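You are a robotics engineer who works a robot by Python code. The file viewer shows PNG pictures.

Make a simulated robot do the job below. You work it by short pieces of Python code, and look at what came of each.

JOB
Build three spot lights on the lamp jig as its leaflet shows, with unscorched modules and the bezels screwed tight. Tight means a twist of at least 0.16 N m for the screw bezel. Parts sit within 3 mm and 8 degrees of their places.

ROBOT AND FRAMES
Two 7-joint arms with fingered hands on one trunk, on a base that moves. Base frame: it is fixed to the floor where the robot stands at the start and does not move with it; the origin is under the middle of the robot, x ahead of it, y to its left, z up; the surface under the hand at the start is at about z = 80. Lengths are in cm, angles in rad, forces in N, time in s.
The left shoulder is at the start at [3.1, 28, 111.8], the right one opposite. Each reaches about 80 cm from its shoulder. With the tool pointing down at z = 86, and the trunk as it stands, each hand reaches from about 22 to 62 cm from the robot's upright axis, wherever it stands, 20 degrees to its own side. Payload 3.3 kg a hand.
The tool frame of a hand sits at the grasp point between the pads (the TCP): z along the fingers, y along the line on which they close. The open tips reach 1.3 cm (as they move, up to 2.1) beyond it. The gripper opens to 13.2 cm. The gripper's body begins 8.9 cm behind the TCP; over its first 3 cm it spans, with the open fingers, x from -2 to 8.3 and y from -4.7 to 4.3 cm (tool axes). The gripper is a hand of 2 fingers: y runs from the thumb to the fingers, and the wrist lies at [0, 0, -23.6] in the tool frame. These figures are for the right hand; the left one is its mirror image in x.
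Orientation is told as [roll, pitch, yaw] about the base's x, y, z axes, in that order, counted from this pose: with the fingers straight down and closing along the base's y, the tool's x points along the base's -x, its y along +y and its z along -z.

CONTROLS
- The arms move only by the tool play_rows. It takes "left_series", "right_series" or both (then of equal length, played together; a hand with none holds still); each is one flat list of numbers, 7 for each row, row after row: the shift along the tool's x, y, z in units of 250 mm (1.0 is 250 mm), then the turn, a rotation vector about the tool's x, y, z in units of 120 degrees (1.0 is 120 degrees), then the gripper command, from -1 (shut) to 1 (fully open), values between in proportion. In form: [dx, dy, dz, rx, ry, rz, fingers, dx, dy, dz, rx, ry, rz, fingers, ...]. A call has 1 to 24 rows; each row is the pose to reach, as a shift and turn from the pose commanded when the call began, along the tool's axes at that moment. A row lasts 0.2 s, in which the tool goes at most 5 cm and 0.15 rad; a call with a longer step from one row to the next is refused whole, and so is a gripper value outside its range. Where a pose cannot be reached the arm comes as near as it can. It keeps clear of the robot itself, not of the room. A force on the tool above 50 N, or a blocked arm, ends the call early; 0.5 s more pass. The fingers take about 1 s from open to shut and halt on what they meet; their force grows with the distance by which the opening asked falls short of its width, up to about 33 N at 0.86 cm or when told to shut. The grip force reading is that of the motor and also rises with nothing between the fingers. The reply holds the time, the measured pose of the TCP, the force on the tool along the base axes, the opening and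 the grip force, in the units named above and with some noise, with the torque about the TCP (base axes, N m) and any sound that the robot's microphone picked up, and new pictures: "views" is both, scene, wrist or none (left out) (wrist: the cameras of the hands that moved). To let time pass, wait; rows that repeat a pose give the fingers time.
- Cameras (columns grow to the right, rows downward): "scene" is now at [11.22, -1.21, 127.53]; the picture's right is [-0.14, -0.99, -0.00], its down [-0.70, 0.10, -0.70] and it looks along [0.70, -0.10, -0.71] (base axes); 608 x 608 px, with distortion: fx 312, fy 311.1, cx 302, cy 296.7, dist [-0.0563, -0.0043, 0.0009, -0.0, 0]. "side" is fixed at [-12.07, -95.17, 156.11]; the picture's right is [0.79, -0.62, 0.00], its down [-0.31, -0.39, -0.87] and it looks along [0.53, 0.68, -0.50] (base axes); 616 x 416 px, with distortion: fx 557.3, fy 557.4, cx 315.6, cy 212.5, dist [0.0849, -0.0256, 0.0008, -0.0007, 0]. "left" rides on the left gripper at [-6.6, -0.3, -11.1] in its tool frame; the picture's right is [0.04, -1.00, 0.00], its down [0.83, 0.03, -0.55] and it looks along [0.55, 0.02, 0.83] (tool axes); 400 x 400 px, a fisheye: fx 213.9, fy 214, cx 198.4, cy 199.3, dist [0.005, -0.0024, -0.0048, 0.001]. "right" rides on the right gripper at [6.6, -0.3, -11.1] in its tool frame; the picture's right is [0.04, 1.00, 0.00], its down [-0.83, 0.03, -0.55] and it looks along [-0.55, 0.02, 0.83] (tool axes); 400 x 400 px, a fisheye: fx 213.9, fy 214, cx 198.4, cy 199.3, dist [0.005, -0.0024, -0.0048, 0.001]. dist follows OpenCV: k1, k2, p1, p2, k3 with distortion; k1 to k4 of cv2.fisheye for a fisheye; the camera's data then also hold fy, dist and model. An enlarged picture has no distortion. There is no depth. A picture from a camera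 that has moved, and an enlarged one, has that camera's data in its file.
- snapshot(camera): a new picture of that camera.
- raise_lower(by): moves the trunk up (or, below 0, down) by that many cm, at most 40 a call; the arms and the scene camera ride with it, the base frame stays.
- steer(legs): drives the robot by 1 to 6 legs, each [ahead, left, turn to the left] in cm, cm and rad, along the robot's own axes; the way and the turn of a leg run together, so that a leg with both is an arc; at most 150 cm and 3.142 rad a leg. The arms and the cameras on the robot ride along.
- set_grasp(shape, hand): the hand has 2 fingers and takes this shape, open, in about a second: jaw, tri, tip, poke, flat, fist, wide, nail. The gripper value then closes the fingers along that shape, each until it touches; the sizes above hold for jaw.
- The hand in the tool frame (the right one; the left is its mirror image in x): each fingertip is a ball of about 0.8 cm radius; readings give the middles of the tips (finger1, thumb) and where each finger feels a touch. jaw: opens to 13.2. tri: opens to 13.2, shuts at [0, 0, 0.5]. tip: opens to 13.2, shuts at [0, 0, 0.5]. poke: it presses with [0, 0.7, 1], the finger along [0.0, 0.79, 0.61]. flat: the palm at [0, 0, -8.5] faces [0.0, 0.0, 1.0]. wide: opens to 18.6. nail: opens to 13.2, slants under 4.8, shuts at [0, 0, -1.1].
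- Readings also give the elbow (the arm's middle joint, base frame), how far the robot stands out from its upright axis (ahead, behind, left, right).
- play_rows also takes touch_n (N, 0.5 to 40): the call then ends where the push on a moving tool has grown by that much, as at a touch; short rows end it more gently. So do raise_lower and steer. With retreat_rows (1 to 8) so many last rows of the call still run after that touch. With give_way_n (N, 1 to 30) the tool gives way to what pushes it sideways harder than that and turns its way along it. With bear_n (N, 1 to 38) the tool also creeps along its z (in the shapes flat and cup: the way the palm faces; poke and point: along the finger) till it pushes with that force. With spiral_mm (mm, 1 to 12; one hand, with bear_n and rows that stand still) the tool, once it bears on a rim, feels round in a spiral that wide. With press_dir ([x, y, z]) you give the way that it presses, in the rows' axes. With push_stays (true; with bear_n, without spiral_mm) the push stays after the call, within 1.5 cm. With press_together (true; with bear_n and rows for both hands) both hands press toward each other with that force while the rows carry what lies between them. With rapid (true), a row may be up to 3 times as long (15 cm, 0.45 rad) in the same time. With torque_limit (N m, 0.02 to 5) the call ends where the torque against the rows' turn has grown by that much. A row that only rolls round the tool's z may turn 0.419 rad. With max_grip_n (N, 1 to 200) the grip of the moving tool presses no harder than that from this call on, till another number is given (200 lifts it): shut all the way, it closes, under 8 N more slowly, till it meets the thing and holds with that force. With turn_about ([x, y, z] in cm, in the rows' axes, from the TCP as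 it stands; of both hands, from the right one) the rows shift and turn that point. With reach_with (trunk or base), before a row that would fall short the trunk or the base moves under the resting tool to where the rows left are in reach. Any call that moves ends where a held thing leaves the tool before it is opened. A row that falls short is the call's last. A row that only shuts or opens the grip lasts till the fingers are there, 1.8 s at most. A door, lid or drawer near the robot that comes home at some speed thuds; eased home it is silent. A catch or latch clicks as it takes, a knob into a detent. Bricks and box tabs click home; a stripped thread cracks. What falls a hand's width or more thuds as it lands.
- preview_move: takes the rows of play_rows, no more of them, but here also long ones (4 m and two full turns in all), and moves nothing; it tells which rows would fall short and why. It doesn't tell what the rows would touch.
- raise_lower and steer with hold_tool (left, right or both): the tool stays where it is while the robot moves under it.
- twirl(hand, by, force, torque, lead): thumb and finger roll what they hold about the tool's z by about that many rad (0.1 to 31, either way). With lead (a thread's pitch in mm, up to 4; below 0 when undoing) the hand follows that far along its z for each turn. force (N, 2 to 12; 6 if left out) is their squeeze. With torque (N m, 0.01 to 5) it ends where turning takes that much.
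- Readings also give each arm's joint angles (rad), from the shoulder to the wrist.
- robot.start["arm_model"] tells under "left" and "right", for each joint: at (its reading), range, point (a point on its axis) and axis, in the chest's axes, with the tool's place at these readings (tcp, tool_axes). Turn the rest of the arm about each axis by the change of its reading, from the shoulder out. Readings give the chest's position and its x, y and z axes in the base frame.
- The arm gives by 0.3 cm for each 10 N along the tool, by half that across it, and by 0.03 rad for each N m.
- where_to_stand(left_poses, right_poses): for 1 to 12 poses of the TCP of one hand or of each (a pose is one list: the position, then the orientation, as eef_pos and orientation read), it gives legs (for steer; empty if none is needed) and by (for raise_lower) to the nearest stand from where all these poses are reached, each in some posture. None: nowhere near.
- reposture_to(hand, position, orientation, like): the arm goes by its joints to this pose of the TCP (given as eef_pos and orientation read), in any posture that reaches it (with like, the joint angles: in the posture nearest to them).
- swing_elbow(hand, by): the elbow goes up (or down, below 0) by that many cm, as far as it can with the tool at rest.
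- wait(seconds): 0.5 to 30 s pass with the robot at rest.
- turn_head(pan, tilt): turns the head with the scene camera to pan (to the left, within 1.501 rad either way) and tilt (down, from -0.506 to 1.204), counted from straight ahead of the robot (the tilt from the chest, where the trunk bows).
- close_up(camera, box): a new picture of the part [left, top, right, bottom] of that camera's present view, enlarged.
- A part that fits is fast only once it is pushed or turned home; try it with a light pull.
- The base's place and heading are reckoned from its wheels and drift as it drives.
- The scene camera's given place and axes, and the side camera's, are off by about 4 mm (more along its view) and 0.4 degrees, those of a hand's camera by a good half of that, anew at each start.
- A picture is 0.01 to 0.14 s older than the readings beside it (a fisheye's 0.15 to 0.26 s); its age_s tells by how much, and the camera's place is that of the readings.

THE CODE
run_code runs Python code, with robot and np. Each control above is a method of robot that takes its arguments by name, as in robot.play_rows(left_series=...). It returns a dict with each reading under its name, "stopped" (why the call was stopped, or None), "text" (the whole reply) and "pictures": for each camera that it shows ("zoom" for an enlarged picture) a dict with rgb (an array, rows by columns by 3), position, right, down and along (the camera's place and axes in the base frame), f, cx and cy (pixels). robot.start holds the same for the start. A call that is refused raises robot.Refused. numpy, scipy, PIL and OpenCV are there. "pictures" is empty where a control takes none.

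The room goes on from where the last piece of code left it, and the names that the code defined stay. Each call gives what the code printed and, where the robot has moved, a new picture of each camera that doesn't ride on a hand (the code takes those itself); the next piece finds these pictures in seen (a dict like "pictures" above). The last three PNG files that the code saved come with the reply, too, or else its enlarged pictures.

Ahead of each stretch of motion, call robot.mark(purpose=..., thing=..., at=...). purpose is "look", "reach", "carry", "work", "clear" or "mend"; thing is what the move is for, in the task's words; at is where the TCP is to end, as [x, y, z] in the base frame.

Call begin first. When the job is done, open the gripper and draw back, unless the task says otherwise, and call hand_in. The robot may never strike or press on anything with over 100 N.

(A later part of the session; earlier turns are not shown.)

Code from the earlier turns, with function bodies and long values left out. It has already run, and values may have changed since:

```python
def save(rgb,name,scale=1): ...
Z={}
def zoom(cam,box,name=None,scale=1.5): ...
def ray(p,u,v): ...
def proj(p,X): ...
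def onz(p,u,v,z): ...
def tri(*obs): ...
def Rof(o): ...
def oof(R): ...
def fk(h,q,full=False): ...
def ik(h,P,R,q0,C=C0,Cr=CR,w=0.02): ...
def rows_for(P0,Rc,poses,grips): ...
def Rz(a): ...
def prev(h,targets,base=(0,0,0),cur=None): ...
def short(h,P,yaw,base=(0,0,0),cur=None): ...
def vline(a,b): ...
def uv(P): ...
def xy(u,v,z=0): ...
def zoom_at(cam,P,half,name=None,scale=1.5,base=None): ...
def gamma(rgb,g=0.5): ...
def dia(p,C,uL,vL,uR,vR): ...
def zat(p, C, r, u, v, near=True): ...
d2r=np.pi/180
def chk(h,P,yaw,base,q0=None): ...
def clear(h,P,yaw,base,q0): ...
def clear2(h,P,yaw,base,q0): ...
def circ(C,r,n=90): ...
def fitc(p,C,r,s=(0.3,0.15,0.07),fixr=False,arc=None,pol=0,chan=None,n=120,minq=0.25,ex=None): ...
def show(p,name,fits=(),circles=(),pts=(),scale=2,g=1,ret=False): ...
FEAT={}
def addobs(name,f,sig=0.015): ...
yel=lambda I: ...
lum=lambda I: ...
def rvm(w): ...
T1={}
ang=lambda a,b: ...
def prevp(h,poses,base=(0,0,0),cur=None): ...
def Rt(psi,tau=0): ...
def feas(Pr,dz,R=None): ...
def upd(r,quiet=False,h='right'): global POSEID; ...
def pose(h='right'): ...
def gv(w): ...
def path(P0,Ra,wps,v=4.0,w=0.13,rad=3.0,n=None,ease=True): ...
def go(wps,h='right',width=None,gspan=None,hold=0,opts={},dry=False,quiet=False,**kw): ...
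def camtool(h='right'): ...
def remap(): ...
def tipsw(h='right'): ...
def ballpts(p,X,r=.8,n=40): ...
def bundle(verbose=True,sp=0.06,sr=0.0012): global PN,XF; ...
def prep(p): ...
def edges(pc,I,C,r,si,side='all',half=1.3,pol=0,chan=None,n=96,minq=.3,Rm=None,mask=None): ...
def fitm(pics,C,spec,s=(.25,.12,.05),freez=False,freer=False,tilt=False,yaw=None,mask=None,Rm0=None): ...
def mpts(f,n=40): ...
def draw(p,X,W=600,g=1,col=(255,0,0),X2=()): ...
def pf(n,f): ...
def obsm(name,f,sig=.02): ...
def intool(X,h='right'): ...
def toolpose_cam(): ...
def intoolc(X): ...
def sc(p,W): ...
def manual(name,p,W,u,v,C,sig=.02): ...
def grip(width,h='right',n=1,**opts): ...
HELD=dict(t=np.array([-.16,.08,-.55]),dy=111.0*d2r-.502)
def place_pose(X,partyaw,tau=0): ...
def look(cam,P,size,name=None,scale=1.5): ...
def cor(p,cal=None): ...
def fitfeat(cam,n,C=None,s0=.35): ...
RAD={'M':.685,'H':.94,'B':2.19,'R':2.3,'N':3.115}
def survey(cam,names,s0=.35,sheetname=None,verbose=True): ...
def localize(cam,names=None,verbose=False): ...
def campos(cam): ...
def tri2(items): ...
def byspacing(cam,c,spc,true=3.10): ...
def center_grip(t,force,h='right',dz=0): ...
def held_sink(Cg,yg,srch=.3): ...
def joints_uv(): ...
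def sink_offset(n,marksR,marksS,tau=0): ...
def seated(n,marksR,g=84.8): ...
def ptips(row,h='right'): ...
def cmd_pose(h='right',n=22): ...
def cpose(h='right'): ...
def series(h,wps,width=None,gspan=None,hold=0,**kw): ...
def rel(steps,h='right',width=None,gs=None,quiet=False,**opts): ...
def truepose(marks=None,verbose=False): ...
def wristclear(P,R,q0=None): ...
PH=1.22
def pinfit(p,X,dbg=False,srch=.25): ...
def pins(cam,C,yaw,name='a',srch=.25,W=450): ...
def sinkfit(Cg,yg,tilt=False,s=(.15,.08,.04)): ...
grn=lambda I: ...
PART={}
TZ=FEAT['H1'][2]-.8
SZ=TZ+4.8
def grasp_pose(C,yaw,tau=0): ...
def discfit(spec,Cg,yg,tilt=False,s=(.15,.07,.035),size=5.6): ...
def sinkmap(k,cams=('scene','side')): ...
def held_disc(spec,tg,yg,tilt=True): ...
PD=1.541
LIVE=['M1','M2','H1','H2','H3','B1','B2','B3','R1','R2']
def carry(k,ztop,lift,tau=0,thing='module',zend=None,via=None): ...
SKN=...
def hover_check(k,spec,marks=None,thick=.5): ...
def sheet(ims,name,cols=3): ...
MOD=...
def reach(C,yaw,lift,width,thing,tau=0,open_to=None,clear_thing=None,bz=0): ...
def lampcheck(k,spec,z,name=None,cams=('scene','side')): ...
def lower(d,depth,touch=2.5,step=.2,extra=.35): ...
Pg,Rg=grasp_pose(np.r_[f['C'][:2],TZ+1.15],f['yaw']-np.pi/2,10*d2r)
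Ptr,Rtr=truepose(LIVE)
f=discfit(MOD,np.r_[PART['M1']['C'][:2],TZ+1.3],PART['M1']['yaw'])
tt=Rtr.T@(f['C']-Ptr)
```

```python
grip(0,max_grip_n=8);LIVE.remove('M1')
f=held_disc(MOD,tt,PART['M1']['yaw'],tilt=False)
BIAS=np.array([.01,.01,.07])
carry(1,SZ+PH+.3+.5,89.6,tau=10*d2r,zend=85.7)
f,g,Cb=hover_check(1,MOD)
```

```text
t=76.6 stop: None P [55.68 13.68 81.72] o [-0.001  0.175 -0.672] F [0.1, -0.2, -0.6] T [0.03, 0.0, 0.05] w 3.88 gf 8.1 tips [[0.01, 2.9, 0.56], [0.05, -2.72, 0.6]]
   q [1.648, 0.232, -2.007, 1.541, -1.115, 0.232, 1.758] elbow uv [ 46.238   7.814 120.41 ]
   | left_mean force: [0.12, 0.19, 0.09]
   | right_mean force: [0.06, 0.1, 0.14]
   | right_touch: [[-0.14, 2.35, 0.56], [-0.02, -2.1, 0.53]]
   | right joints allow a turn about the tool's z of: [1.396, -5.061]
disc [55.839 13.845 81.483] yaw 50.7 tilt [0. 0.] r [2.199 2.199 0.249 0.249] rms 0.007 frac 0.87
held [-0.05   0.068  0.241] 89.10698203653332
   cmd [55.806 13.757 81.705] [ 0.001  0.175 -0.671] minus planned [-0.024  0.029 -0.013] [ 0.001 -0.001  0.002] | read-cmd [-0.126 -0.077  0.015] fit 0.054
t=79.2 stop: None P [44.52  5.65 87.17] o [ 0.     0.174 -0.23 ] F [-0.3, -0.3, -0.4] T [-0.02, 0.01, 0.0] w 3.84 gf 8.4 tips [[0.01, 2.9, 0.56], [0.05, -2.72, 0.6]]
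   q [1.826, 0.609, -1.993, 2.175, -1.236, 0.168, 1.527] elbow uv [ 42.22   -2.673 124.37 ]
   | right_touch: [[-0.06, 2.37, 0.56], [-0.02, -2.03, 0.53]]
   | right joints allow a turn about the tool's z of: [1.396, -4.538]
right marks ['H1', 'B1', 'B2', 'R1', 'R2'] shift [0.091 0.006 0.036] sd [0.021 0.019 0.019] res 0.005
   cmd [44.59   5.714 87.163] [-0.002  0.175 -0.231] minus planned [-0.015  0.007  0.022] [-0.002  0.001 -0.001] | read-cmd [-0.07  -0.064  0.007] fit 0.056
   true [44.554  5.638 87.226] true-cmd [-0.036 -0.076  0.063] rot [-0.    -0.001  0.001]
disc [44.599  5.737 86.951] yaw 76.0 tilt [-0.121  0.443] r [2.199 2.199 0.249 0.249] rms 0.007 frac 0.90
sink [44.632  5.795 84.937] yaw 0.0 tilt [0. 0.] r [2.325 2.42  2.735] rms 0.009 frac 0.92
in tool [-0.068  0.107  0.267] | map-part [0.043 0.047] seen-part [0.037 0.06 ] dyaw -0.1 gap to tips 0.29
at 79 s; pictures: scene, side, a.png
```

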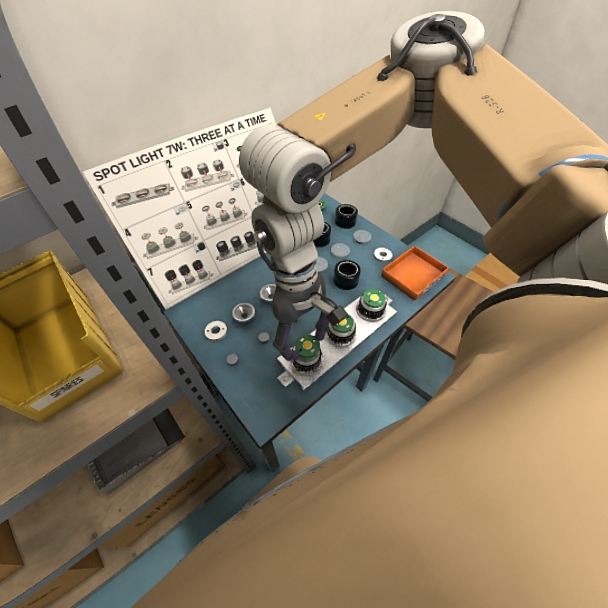

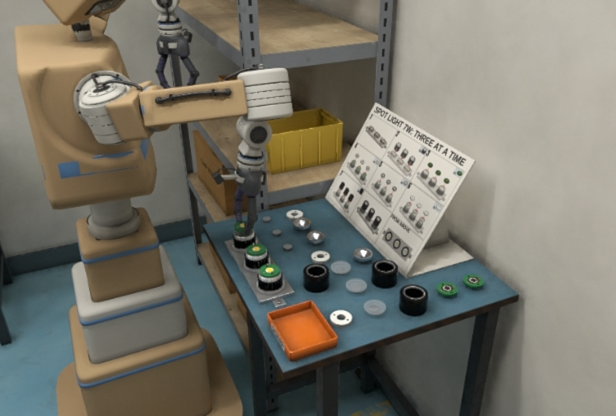

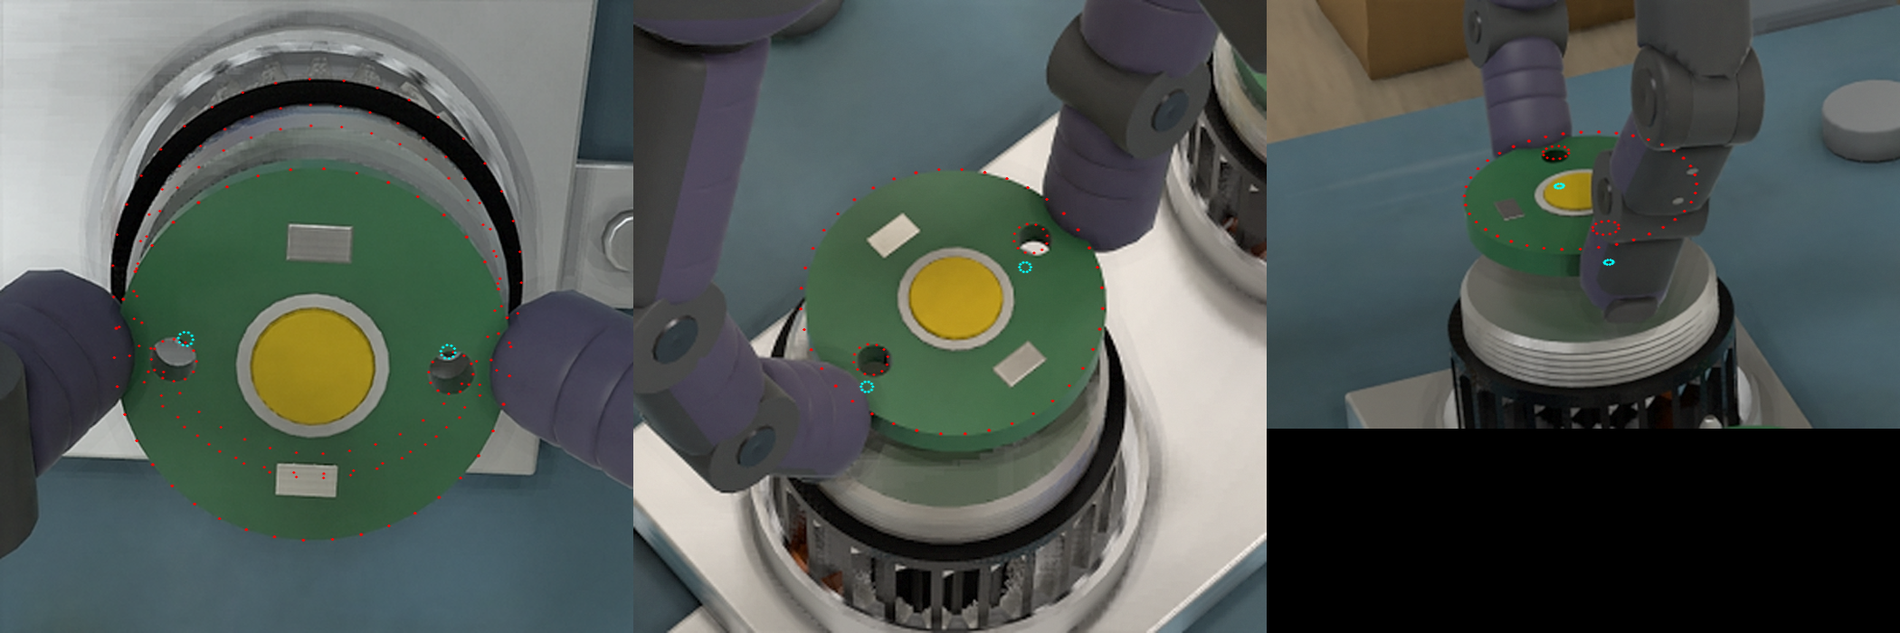

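```python
lower([.015,.01],1.5)
f,g,Cb=hover_check(1,MOD)
```

```text
t=81.9 stop: stopped in row 10 (right hand): the force on the tool changed by as much as was asked; the commanded pose now lies on the row's line, as far along as the tool got P [44.6   5.81 85.73] o [ 0.001  0.175 -0.231] F [0.3, 0.2, 1.5] T [0.01, 0.01, -0.02] w 3.8 gf 7.6 tips [[0.01, 2.9, 0.56], [0.05, -2.72, 0.6]]
   q [1.784, 0.6, -2.007, 2.15, -1.222, 0.126, 1.511] elbow uv [ 42.834  -2.486 123.42 ]
   | right_touch: [[-0.15, 2.28, 0.6], [-0.12, -2.17, 0.53]]
   | right joints allow a turn about the tool's z of: [1.396, -4.538]
   | stopped in row 10 (right hand): the force on the tool changed by as much as was asked; the commanded pose now lies on the row's line, as far along as the tool got
right marks ['B1', 'R1', 'R2'] shift [ 0.074 -0.021 -0.028] sd [0.022 0.021 0.023] res 0.007
   cmd [44.604  5.732 85.66 ] [-0.001  0.176 -0.231] minus planned [-0.001  0.007  0.297] [0.001 0.    0.   ] | read-cmd [-0.004  0.078  0.07 ] fit 0.058
   true [44.55   5.714 85.693] true-cmd [-0.055 -0.018  0.033] rot [ 0.    -0.002 -0.001]
disc [44.603  5.801 85.444] yaw 75.9 tilt [0.081 0.135] r [2.199 2.199 0.249 0.249] rms 0.008 frac 0.62
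sink [44.633  5.792 84.937] yaw 0.0 tilt [0. 0.] r [2.325 2.42  2.735] rms 0.009 frac 0.88
in tool [-0.075  0.097  0.239] | map-part [ 0.035 -0.019] seen-part [ 0.031 -0.01 ] dyaw 0.0 gap to tips -1.22
at 82 s; pictures: scene, side, a.png
```

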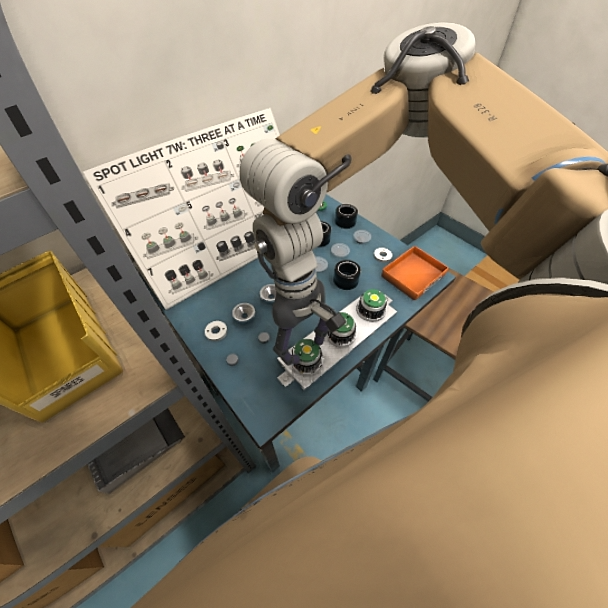

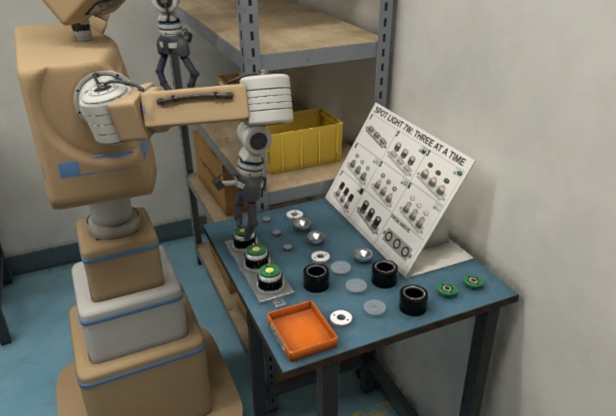

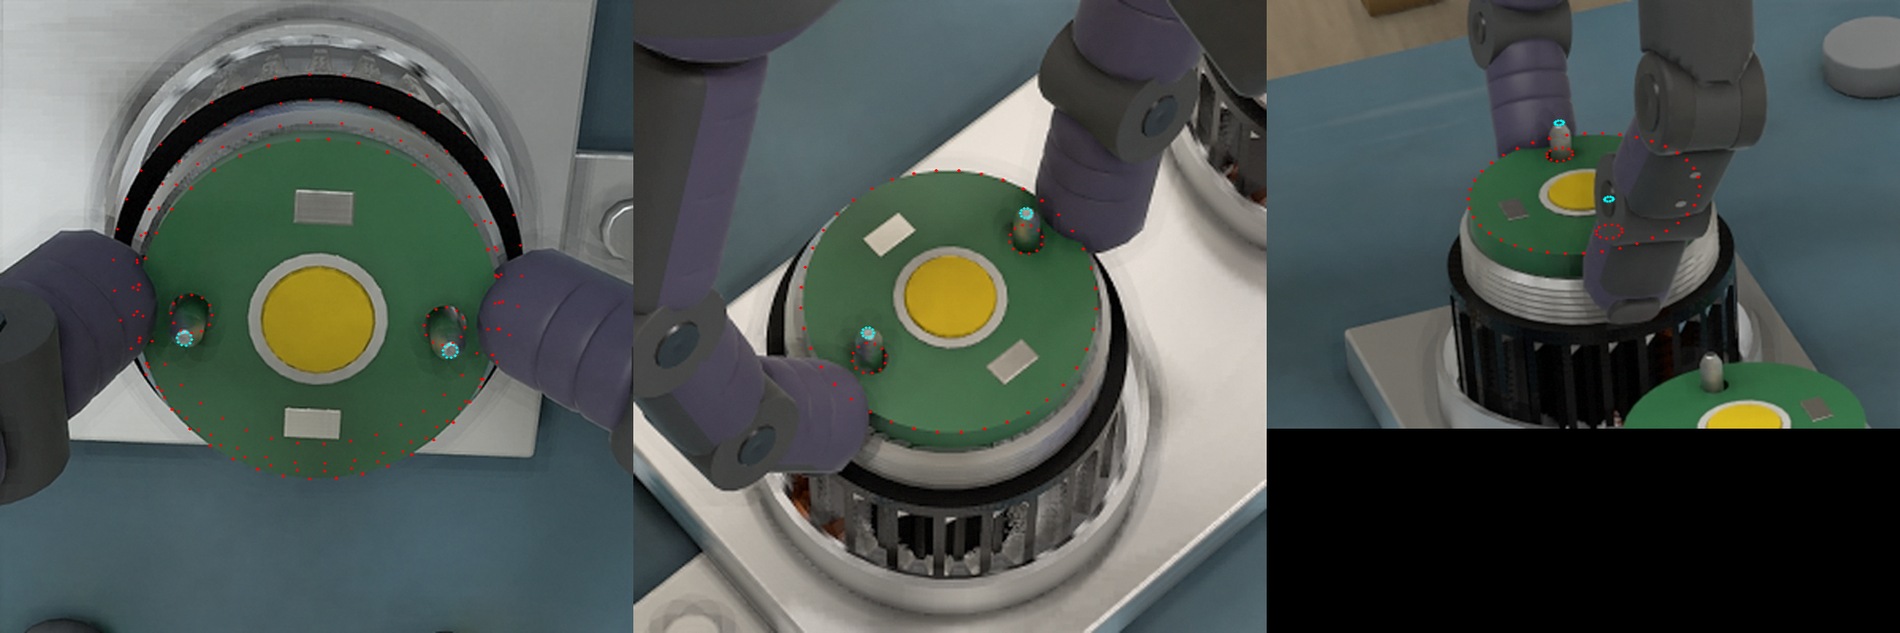

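```python
localize('scene',LIVE)
REFL=[dict(r=2.3,pol=0,minq=.1),dict(r=1.97,side='far',half=1.4,pol=0,smax=.08)]
LENS=[dict(r=2.3,side='far',half=1.5,pol=0),dict(r=2.3,dz=-.38,side='near',half=1.4,pol=0)]
ims=[]
for n in('R3','L1','L2','L3'):
    C=T1[n].copy();C[2]=FEAT['R1'][2] if n[0]=='R' else TZ+1.6
    pa=look('scene',C,6.5);pb=look('side',C,6.5)
    f=fitm([pa,pb],C,REFL if n[0]=='R' else LENS,s=(.2,.08,.04),freer=True,freez=True);pf(n,f);PART[n]=f
    ims+=[draw(pa,mpts(f),600,.8),draw(pb,mpts(f),600,.8)]
print(FEAT['R1'],FEAT['R2'])
sheet(ims,'a',4)
tc=tri((cor(Z['c2']),836,812),(cor(Z['s2']),783,629));tc2=tri((cor(Z['c2']),878,1196),(cor(Z['s2']),438,733));print('tray',uv(tc[0]),tc[1],uv(tc2[0]),tc2[1],uv(onz(cor(Z['c2']),1200,833,tc[0][2])),uv(FEAT['H3']))
```

```text
scene marks ['H1', 'H3', 'B1', 'B3', 'R1'] shift [-0.006  0.004  0.001] sd [0.045 0.041 0.032] res 0.002
R3 [ 64.016 -15.728  82.059] yaw 0.0 tilt [0. 0.] r [2.299 1.979] rms 0.009 frac 0.64
L1 [ 56.73  -16.25   81.677] yaw 0.0 tilt [0. 0.] r [2.309 2.305] rms 0.007 frac 0.80
L2 [ 54.946 -23.524  81.69 ] yaw 0.0 tilt [0. 0.] r [2.301 2.3  ] rms 0.006 frac 1.00
L3 [ 53.064 -31.399  81.682] yaw 0.0 tilt [0. 0.] r [2.303 2.305] rms 0.007 frac 1.00
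[61.298  4.675 82.049] [60.031 -2.656 82.048]
tray [ 47.044 -12.136  82.731] [0.046 0.046] [ 37.685 -12.036  82.471] [0.082 0.082] [ 47.259 -20.197  82.731] [ 51.38  -17.601  80.946]
at 82 s; pictures: a.png
```

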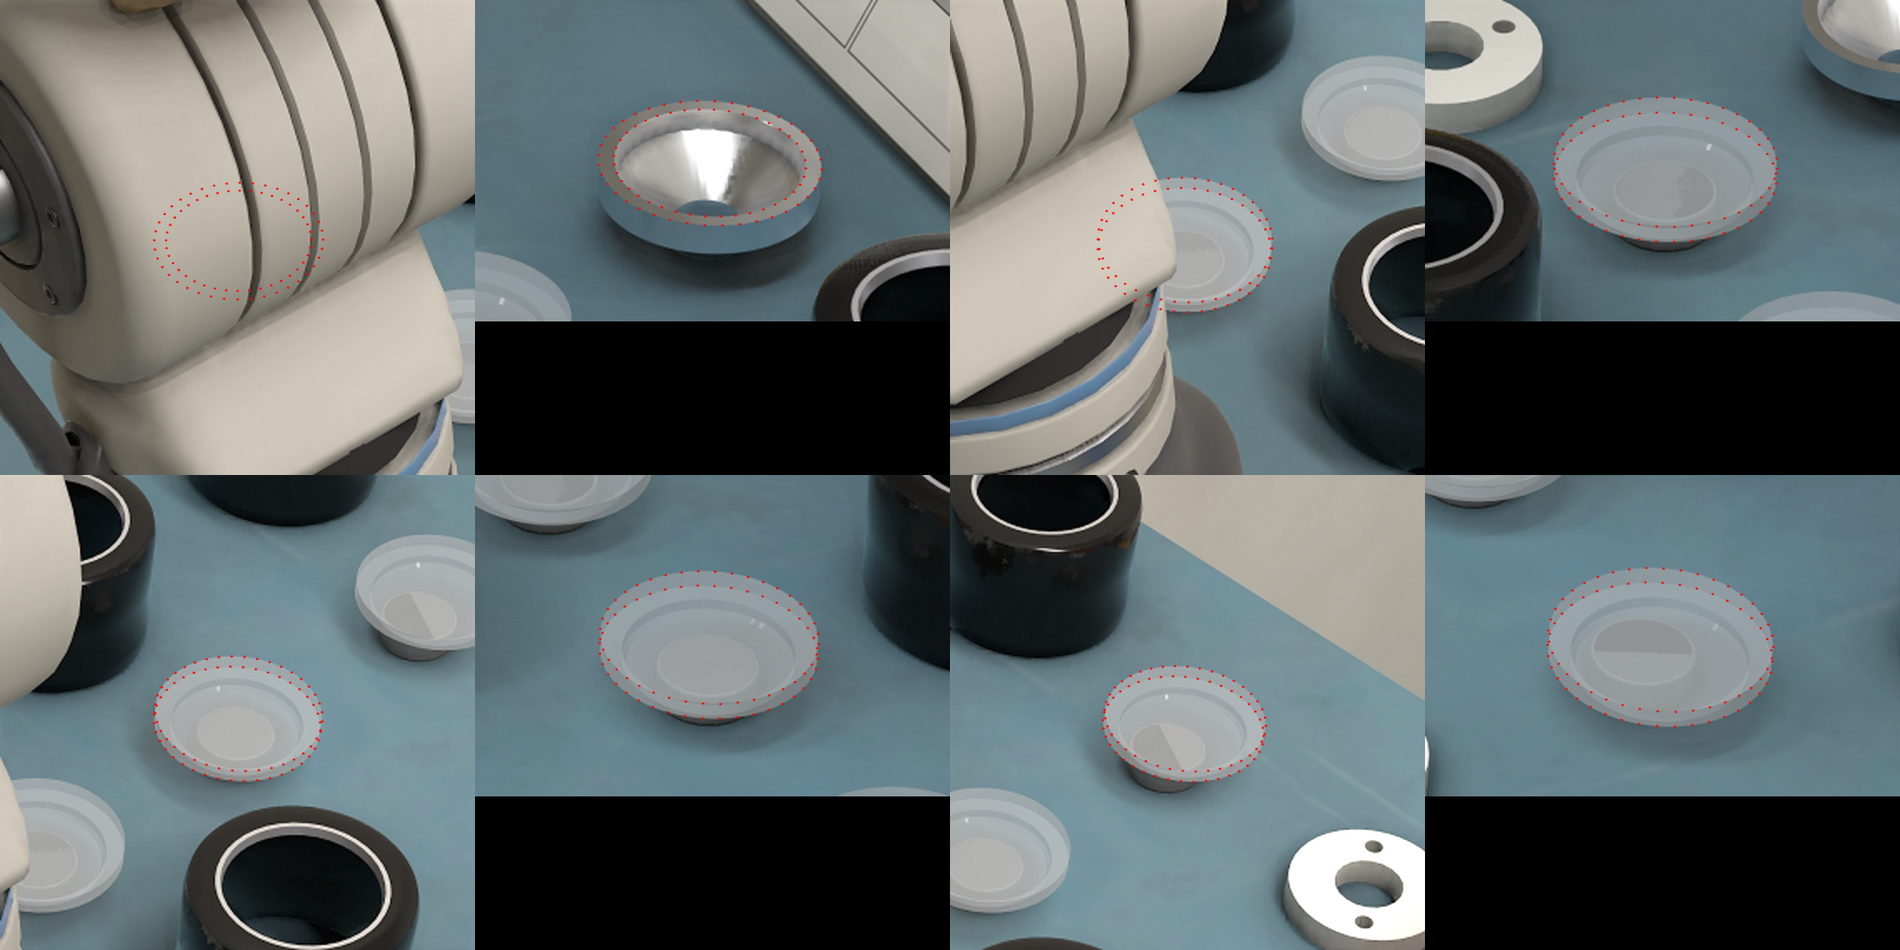

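```python
for n in('R3','L1','L2','L3'): FEAT[n]=PART[n]['C'].copy()
FEAT['R3'][2]=FEAT['R1'][2]
for n in('L1','L2','L3'): FEAT[n][2]=81.685
_ff=fitfeat
def fitfeat(cam,n,C=None,s0=.35):
    if n[0] in'LS':
        C=FEAT[n] if C is None else C;p=look(cam,C,7)
        f=fitm([p],C,LENS if n[0]=='L' else SKN,s=(min(s0,.25),.08,.04));return dict(C=f['C'],r=1,rms=f['rms'],frac=f['frac'],p=p,px=proj(dict(cor(p),scale=1),f['C'])[0])
    return _ff(cam,n,C,s0)
RAD.update(L=1,S=1);LIVE+=['R3','L1','L2','L3']
HOL=[dict(r=2.199,side='far',half=1.25,pol=0),dict(r=2.199,side='near',half=1.3,pol=0,smax=.06),dict(r=.249,dx=PD,pol=1,chan=lum,n=32,smax=.1),dict(r=.249,dx=-PD,pol=1,chan=lum,n=32,smax=.1),dict(r=.934,pol=1,chan=lum)]
BIAS=np.array([0,.02,.05])
f=PART['H1'];Pg,Rg=grasp_pose(np.r_[f['C'][:2],TZ+1.15],-65*d2r,10*d2r);print(wristclear(Pg,Rg),wristclear(Pg+[0,0,7],Rg))
reach(np.r_[f['C'][:2],TZ+1.15],-65*d2r,89.0,5.4,'holder',tau=10*d2r,open_to=5.4,clear_thing='module')
Ptr,Rtr=truepose(LIVE)
f=discfit(HOL,PART['H1']['C'],PART['H1']['yaw']);tt=Rtr.T@(f['C']-Ptr);print('in tool',tt,'from grip point',f['C']-Ptr-Rtr@[0,0,.5])
localize('scene',LIVE)
sheet([draw(f['pics'][0],mpts(f),600,.8)]+lampcheck(1,MOD,SZ+.5)+[draw(look('side',f['C']+[0,0,1],10),[],600,.8),draw(look('scene',f['C']+[0,0,1],12),[],600,.8)],'a',3)
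```

```text
['e0.0 J5 [ 61.5  22.1 112.1] vmax 28.9 J6 vmax 28.2', 'e0.0 J5 [ 61.5  22.1 112.1] vmax 28.9 J6 vmax 28.2', 'e0.0 J5 [ 60.3  22.6 111.9] vmax 29.1 J6 vmax 28.3'] ['e0.0 J5 [ 60.9  22.4 119. ] vmax 29.1 J6 vmax 28.3', 'e0.0 J5 [ 61.   22.3 119. ] vmax 29.0 J6 vmax 28.3', 'e0.0 J5 [ 59.8  22.7 118.7] vmax 29.1 J6 vmax 28.2']
t=82.8 stop: None P [44.59  5.79 85.71] o [ 0.001  0.175 -0.231] F [-0.2, 0.2, -0.2] T [0.01, -0.03, -0.02] w 5.36 gf 0.0 tips [[0.0, 3.46, 0.52], [0.13, -3.5, 0.48]]
   q [1.782, 0.6, -2.007, 2.15, -1.222, 0.126, 1.511] elbow uv [ 42.834  -2.486 123.42 ]
   | left_mean force: [0.08, 0.07, -0.22]
   | right_mean force: [-0.21, 0.19, 0.3]
   | right joints allow a turn about the tool's z of: [1.396, -4.538]
   cmd [44.626  5.735 85.659] [-0.001  0.174 -0.232] minus planned [0.021 0.011 0.296] [ 0.001 -0.002 -0.001] | read-cmd [-0.036  0.055  0.051] fit 0.061
t=86.1 stop: None P [63.59 10.64 81.59] o [ 0.001  0.174 -1.133] F [0.4, -0.9, -0.1] T [0.01, 0.0, 0.0] w 5.35 gf 0.0 tips [[0.0, 3.46, 0.52], [0.13, -3.5, 0.48]]
   q [1.604, 0.171, -2.0, 1.107, -1.129, 0.358, 1.892] elbow uv [ 46.363   9.448 118.98 ]
   | right joints allow a turn about the tool's z of: [1.396, -5.236]
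right marks ['H1'] shift [ 0.126  0.102 -0.012] sd [0.018 0.021 0.15 ] res 0.001
   cmd [63.537 10.788 81.704] [ 0.     0.177 -1.133] minus planned [-0.016  0.023 -0.034] [0.003 0.001 0.001] | read-cmd [ 0.053 -0.148 -0.114] fit 0.072
   true [63.495 10.791 81.796] true-cmd [-0.042  0.003  0.091] rot [-0.005 -0.001  0.002]
disc [63.516 10.854 80.909] yaw 45.7 tilt [0. 0.] r [2.199 2.199 0.249 0.249 0.934] rms 0.006 frac 0.91
in tool [-0.105  0.046  0.881] from grip point [ 0.058 -0.015 -0.394]
scene marks ['H1', 'H2', 'H3', 'B1', 'B2', 'B3', 'R2', 'R3', 'L1', 'L2', 'L3'] shift [ 0.004  0.01  -0.008] sd [0.043 0.04  0.032] res 0.011
lamp1 [44.568  5.77  85.423] yaw 76.0 tilt [0.075 0.023] r [2.199 2.199 0.249 0.249] rms 0.008 frac 0.77
    off [-0.069 -0.012 -0.023]
at 86 s; pictures: scene, side, a.png
```

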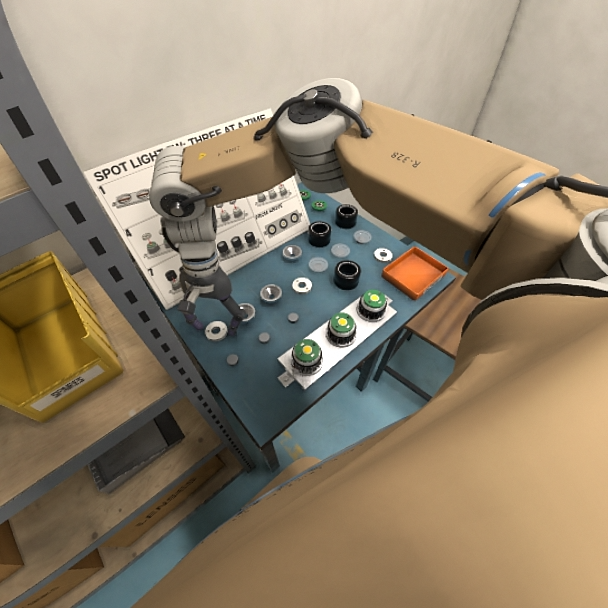

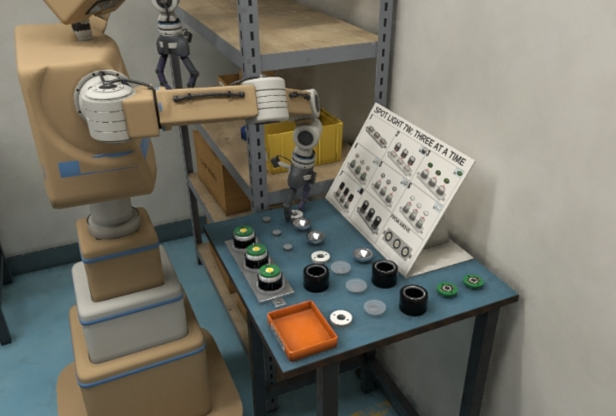

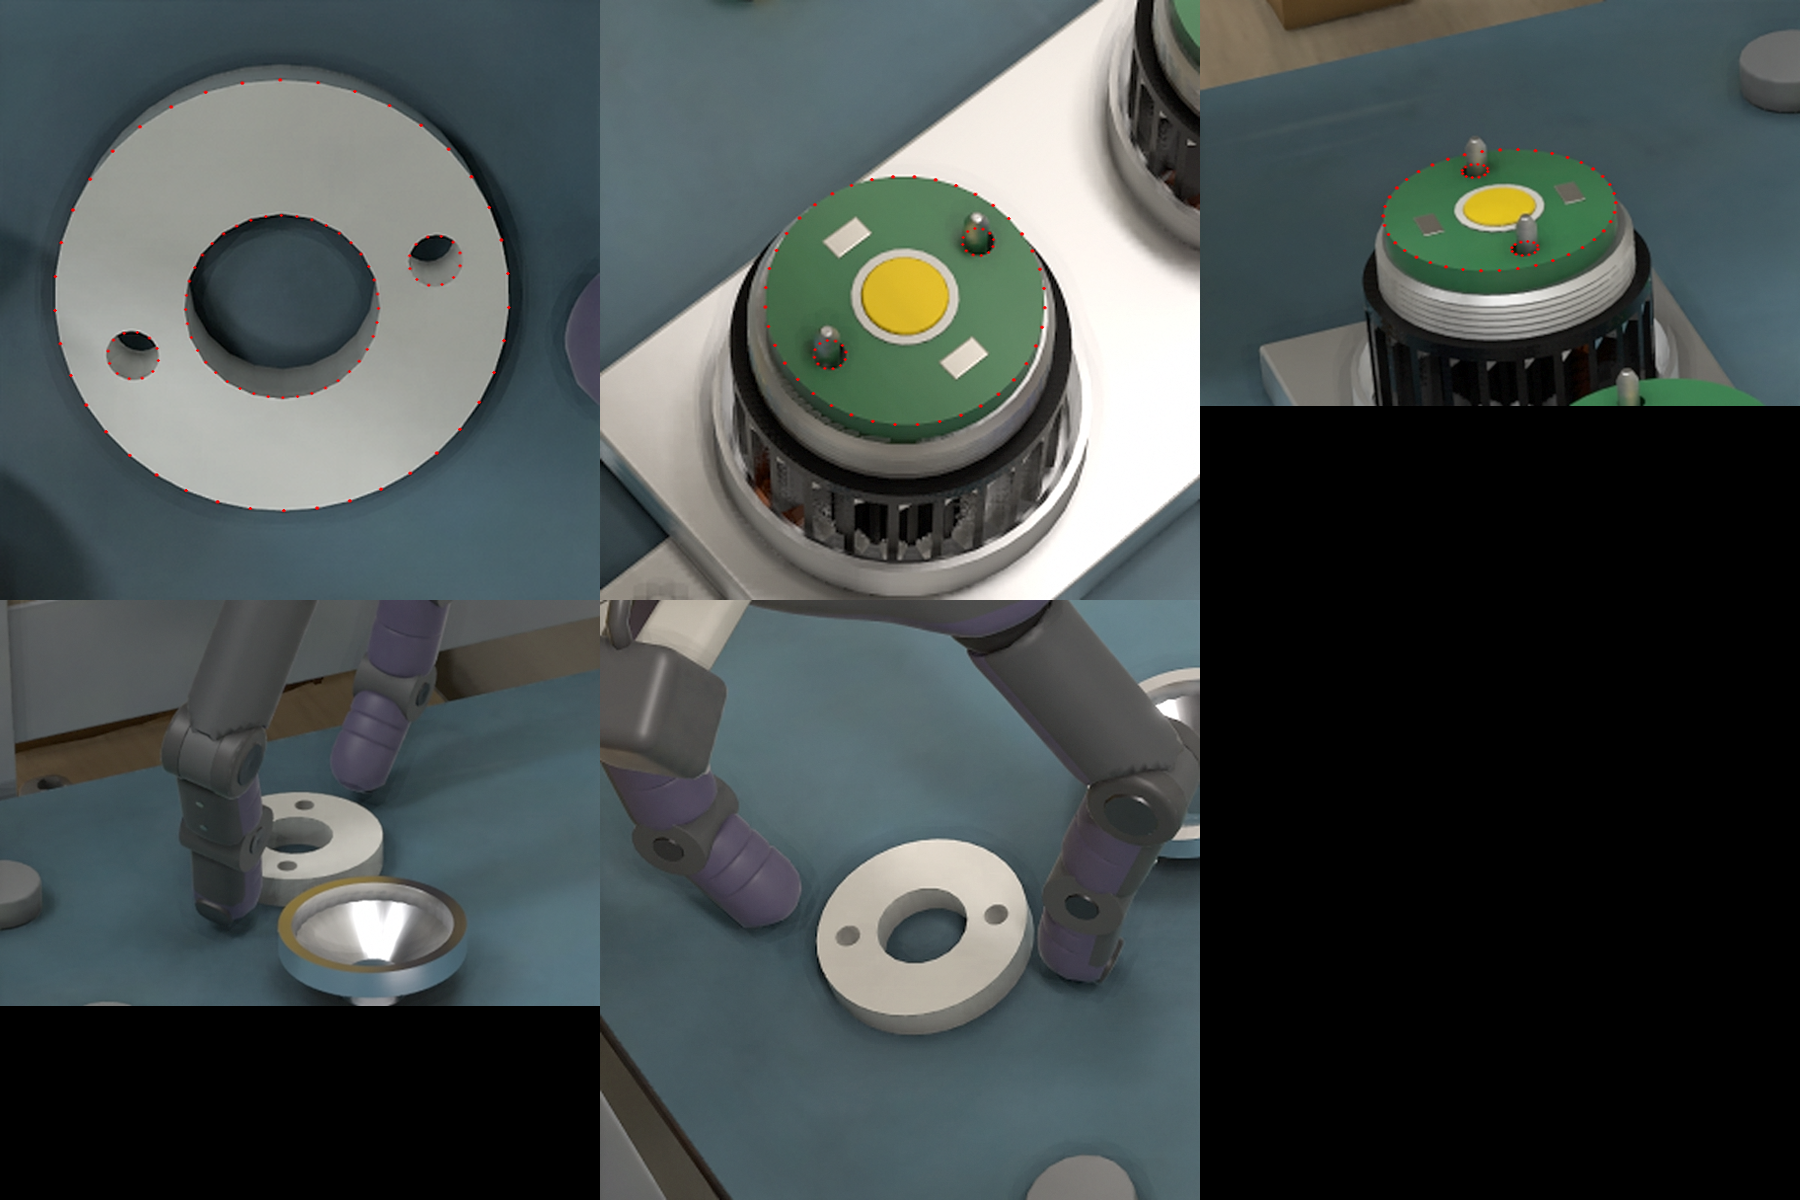

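```python
rel([[.04,-.01,-z] for z in(.15,.28,.4,.5,.6,.7)],touch_n=1.5)
P_,R_=toolpose_cam();f=discfit(HOL,P_+R_@[-.05,0,.45],PART['H1']['yaw']);tt=R_.T@(f['C']-P_);print('in tool',tt,'from grip point',f['C']-P_-R_@[0,0,.5]);cpose();
```

```text
t=87.4 stop: stopped in row 4 (right hand): the force on the tool changed by as much as was asked; the commanded pose now lies on the row's line, as far along as the tool got P [63.65 10.84 81.48] o [ 0.001  0.174 -1.133] F [0.2, -0.5, 0.4] T [-0.02, 0.03, 0.0] w 5.35 gf 0.0 tips [[0.0, 3.46, 0.52], [0.13, -3.5, 0.48]]
   q [1.599, 0.169, -2.0, 1.1, -1.127, 0.356, 1.887] elbow uv [ 46.532   9.601 118.51 ]
   | right joints allow a turn about the tool's z of: [1.396, -5.236]
   | stopped in row 4 (right hand): the force on the tool changed by as much as was asked; the commanded pose now lies on the row's line, as far along as the tool got
disc [63.441 10.771 80.974] yaw 45.7 tilt [0. 0.] r [2.199 2.199 0.249 0.249 0.934] rms 0.006 frac 0.91
in tool [0.012 0.01  0.593] from grip point [-0.003  0.029 -0.089]
   cmd [63.581 10.736 81.495] [ 0.001  0.174 -1.134] minus planned [ 0.004 -0.042  0.491] [-0.003 -0.002 -0.001] | read-cmd [ 0.069  0.104 -0.015] fit 0.063
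at 87 s; pictures: scene, side, 2101_zoom.png
```

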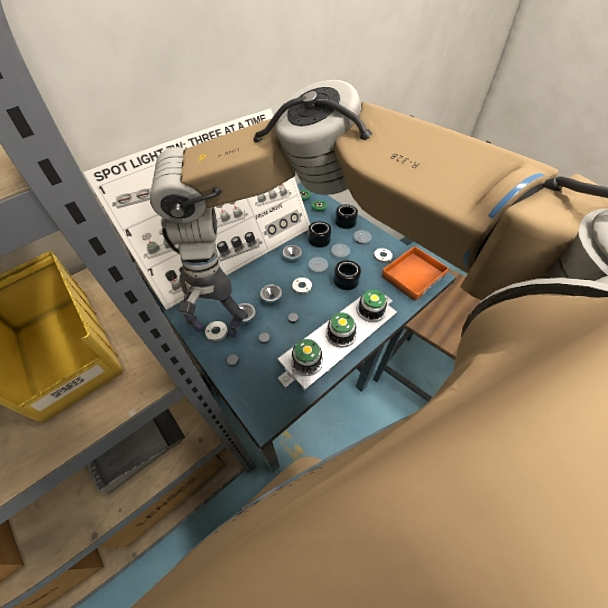

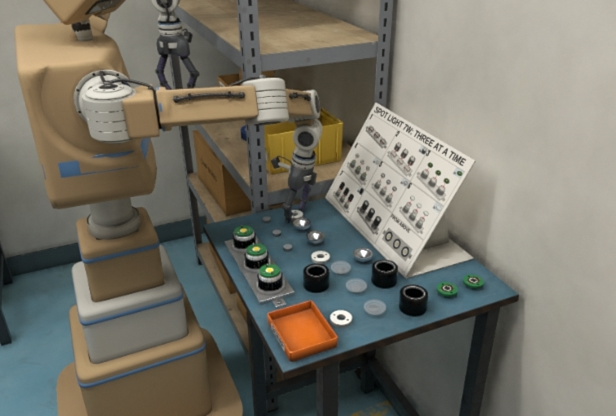

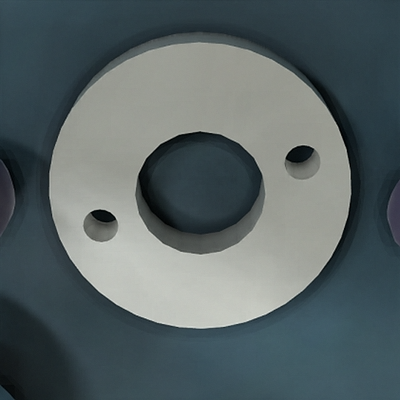

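```python
grip(0,max_grip_n=6);LIVE.remove('H1')
f=held_disc(HOL,tt,PART['H1']['yaw'],tilt=True)
sheet([draw(f['pics'][0],mpts(f),600,.8),draw(look('scene',f['C']+[0,0,.5],9),[],600,.8)],'a',2)
```

```text
t=88.7 stop: None P [63.64 10.85 81.5 ] o [ 0.001  0.174 -1.133] F [0.2, 0.9, 0.1] T [-0.01, 0.0, -0.01] w 3.94 gf 5.8 tips [[-0.01, 2.68, 0.48], [-0.01, -2.65, 0.53]]
   q [1.599, 0.168, -2.0, 1.098, -1.127, 0.358, 1.887] elbow uv [ 46.532   9.601 118.51 ]
   | left_mean force: [0.05, 0.04, -0.15]
   | right_mean force: [0.17, -0.23, 0.41]
   | right_touch: [[0.0, 2.24, 0.56], [-0.05, -2.26, 0.66]]
   | right joints allow a turn about the tool's z of: [1.396, -5.236]
disc [63.495 10.762 81.035] yaw 45.9 tilt [0.113 0.273] r [2.199 2.199 0.249 0.249 0.934] rms 0.006 frac 0.90
held [-0.02   0.056  0.546] 110.73996090867037
at 89 s; pictures: scene, side, a.png
```

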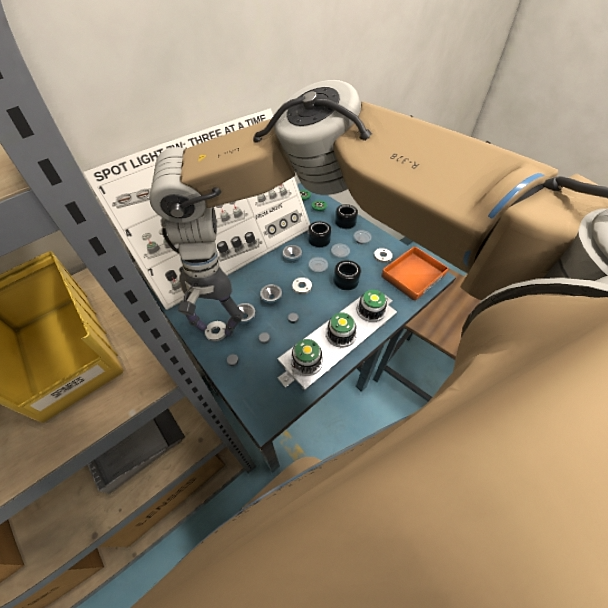

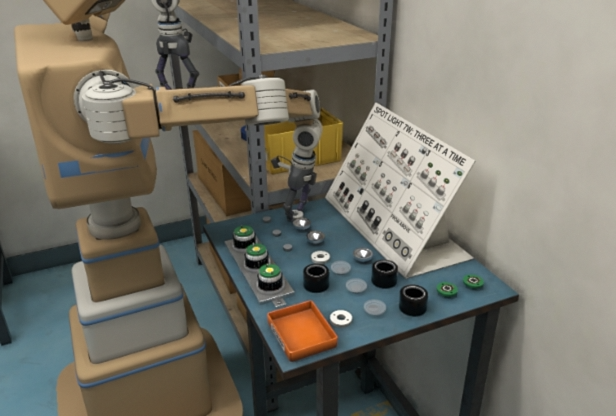

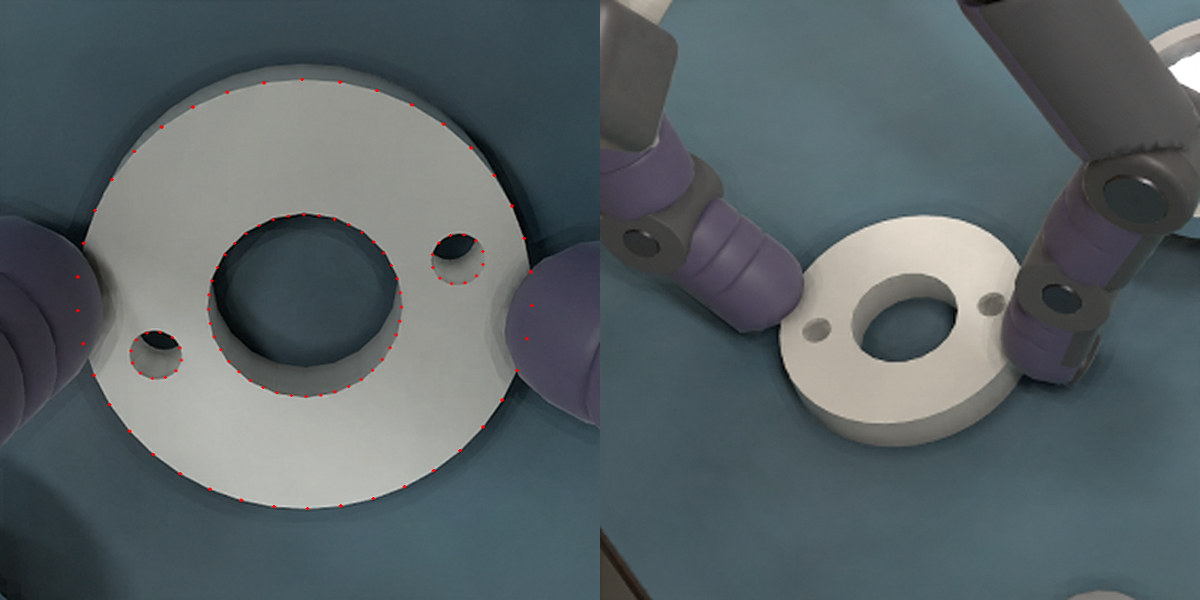

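```python
robot.mark(purpose='carry',thing='holder',at=[44.6,5.8,86.8])
rel([[0,0,.3],[0,0,.9],[0,0,1.5]])
f=held_disc(HOL,HELD['t'],PART['H1']['yaw'],tilt=True)
sheet([draw(f['pics'][0],mpts(f),500,.8),draw(look('scene',f['C']+[0,0,.5],9),[],500,.8)],'a',2)
```

```text
cmd [63.59  10.751 81.504] [ 0.     0.175 -1.134] minus planned [ 0.013 -0.027  0.499] [-0.002 -0.001 -0.001] | read-cmd [ 0.05   0.099 -0.004] fit 0.057
t=89.7 stop: None P [63.68 10.73 83.04] o [ 0.001  0.174 -1.133] F [0.5, 0.1, -0.4] T [0.01, 0.0, 0.01] w 3.88 gf 4.6 tips [[-0.01, 2.68, 0.48], [0.02, -2.65, 0.41]]
   q [1.63, 0.182, -1.983, 1.126, -1.155, 0.363, 1.895] elbow uv [ 46.31    9.281 119.86 ]
   | right_touch: [[0.0, 2.22, 0.81], [-0.07, -2.1, 0.67]]
   | right joints allow a turn about the tool's z of: [1.222, -5.236]
disc [63.508 10.687 82.403] yaw 46.1 tilt [-0.092  0.674] r [2.199 2.199 0.249 0.249 0.934] rms 0.007 frac 0.86
held [-0.033  0.066  0.639] 110.90279762963623
at 90 s; pictures: scene, side, a.png
```

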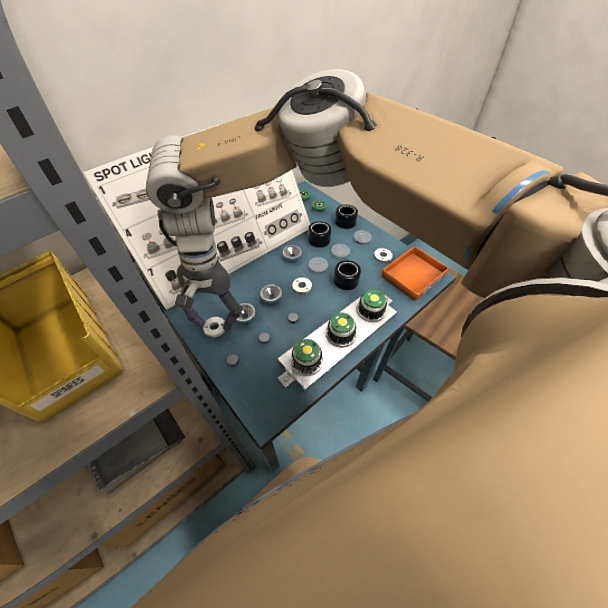

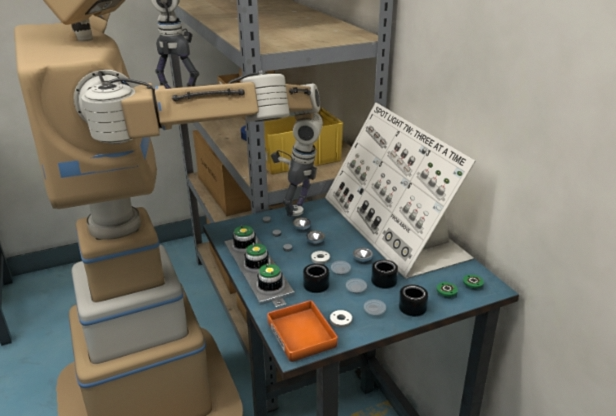

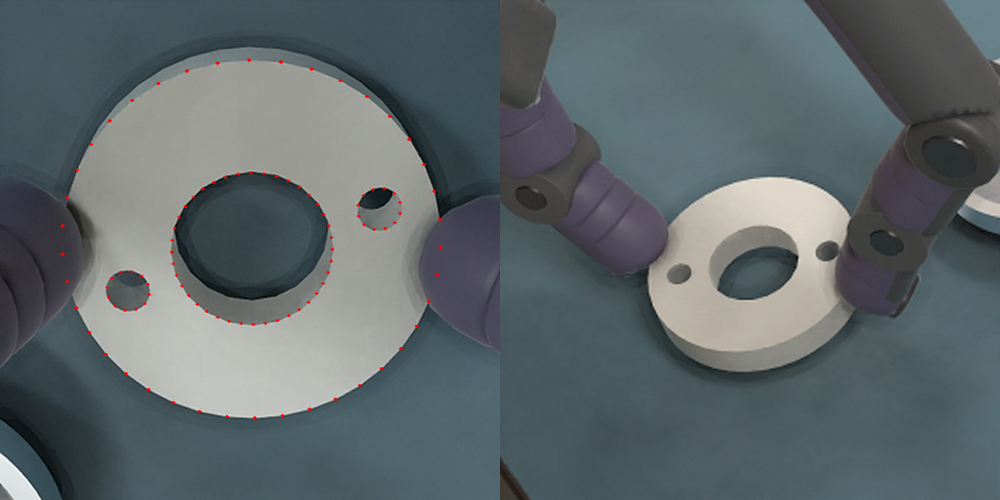

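```python
upd(robot.wait(seconds=2))
f=held_disc(HOL,HELD['t'],PART['H1']['yaw'],tilt=True)
```

```text
t=91.7 stop: None P [63.68 10.73 83.02] o [ 0.001  0.174 -1.133] F [0.6, -0.2, 0.7] T [0.01, -0.01, 0.01] w 3.88 gf 4.9 tips [[-0.01, 2.68, 0.48], [0.02, -2.65, 0.41]]
   q [1.628, 0.18, -1.983, 1.126, -1.155, 0.365, 1.894] elbow uv [ 46.31    9.281 119.86 ]
   | left_mean force: [0.07, 0.04, 0.05]
   | right_mean force: [0.22, -0.07, -0.21]
   | right_touch: [[0.03, 2.14, 0.83], [-0.14, -2.19, 0.84]]
disc [63.514 10.691 82.413] yaw 46.0 tilt [-0.08   0.715] r [2.199 2.199 0.249 0.249 0.934] rms 0.007 frac 0.88
held [-0.027  0.07   0.618] 110.84383183554023
at 92 s; pictures: scene, side, 2164_zoom.png
```

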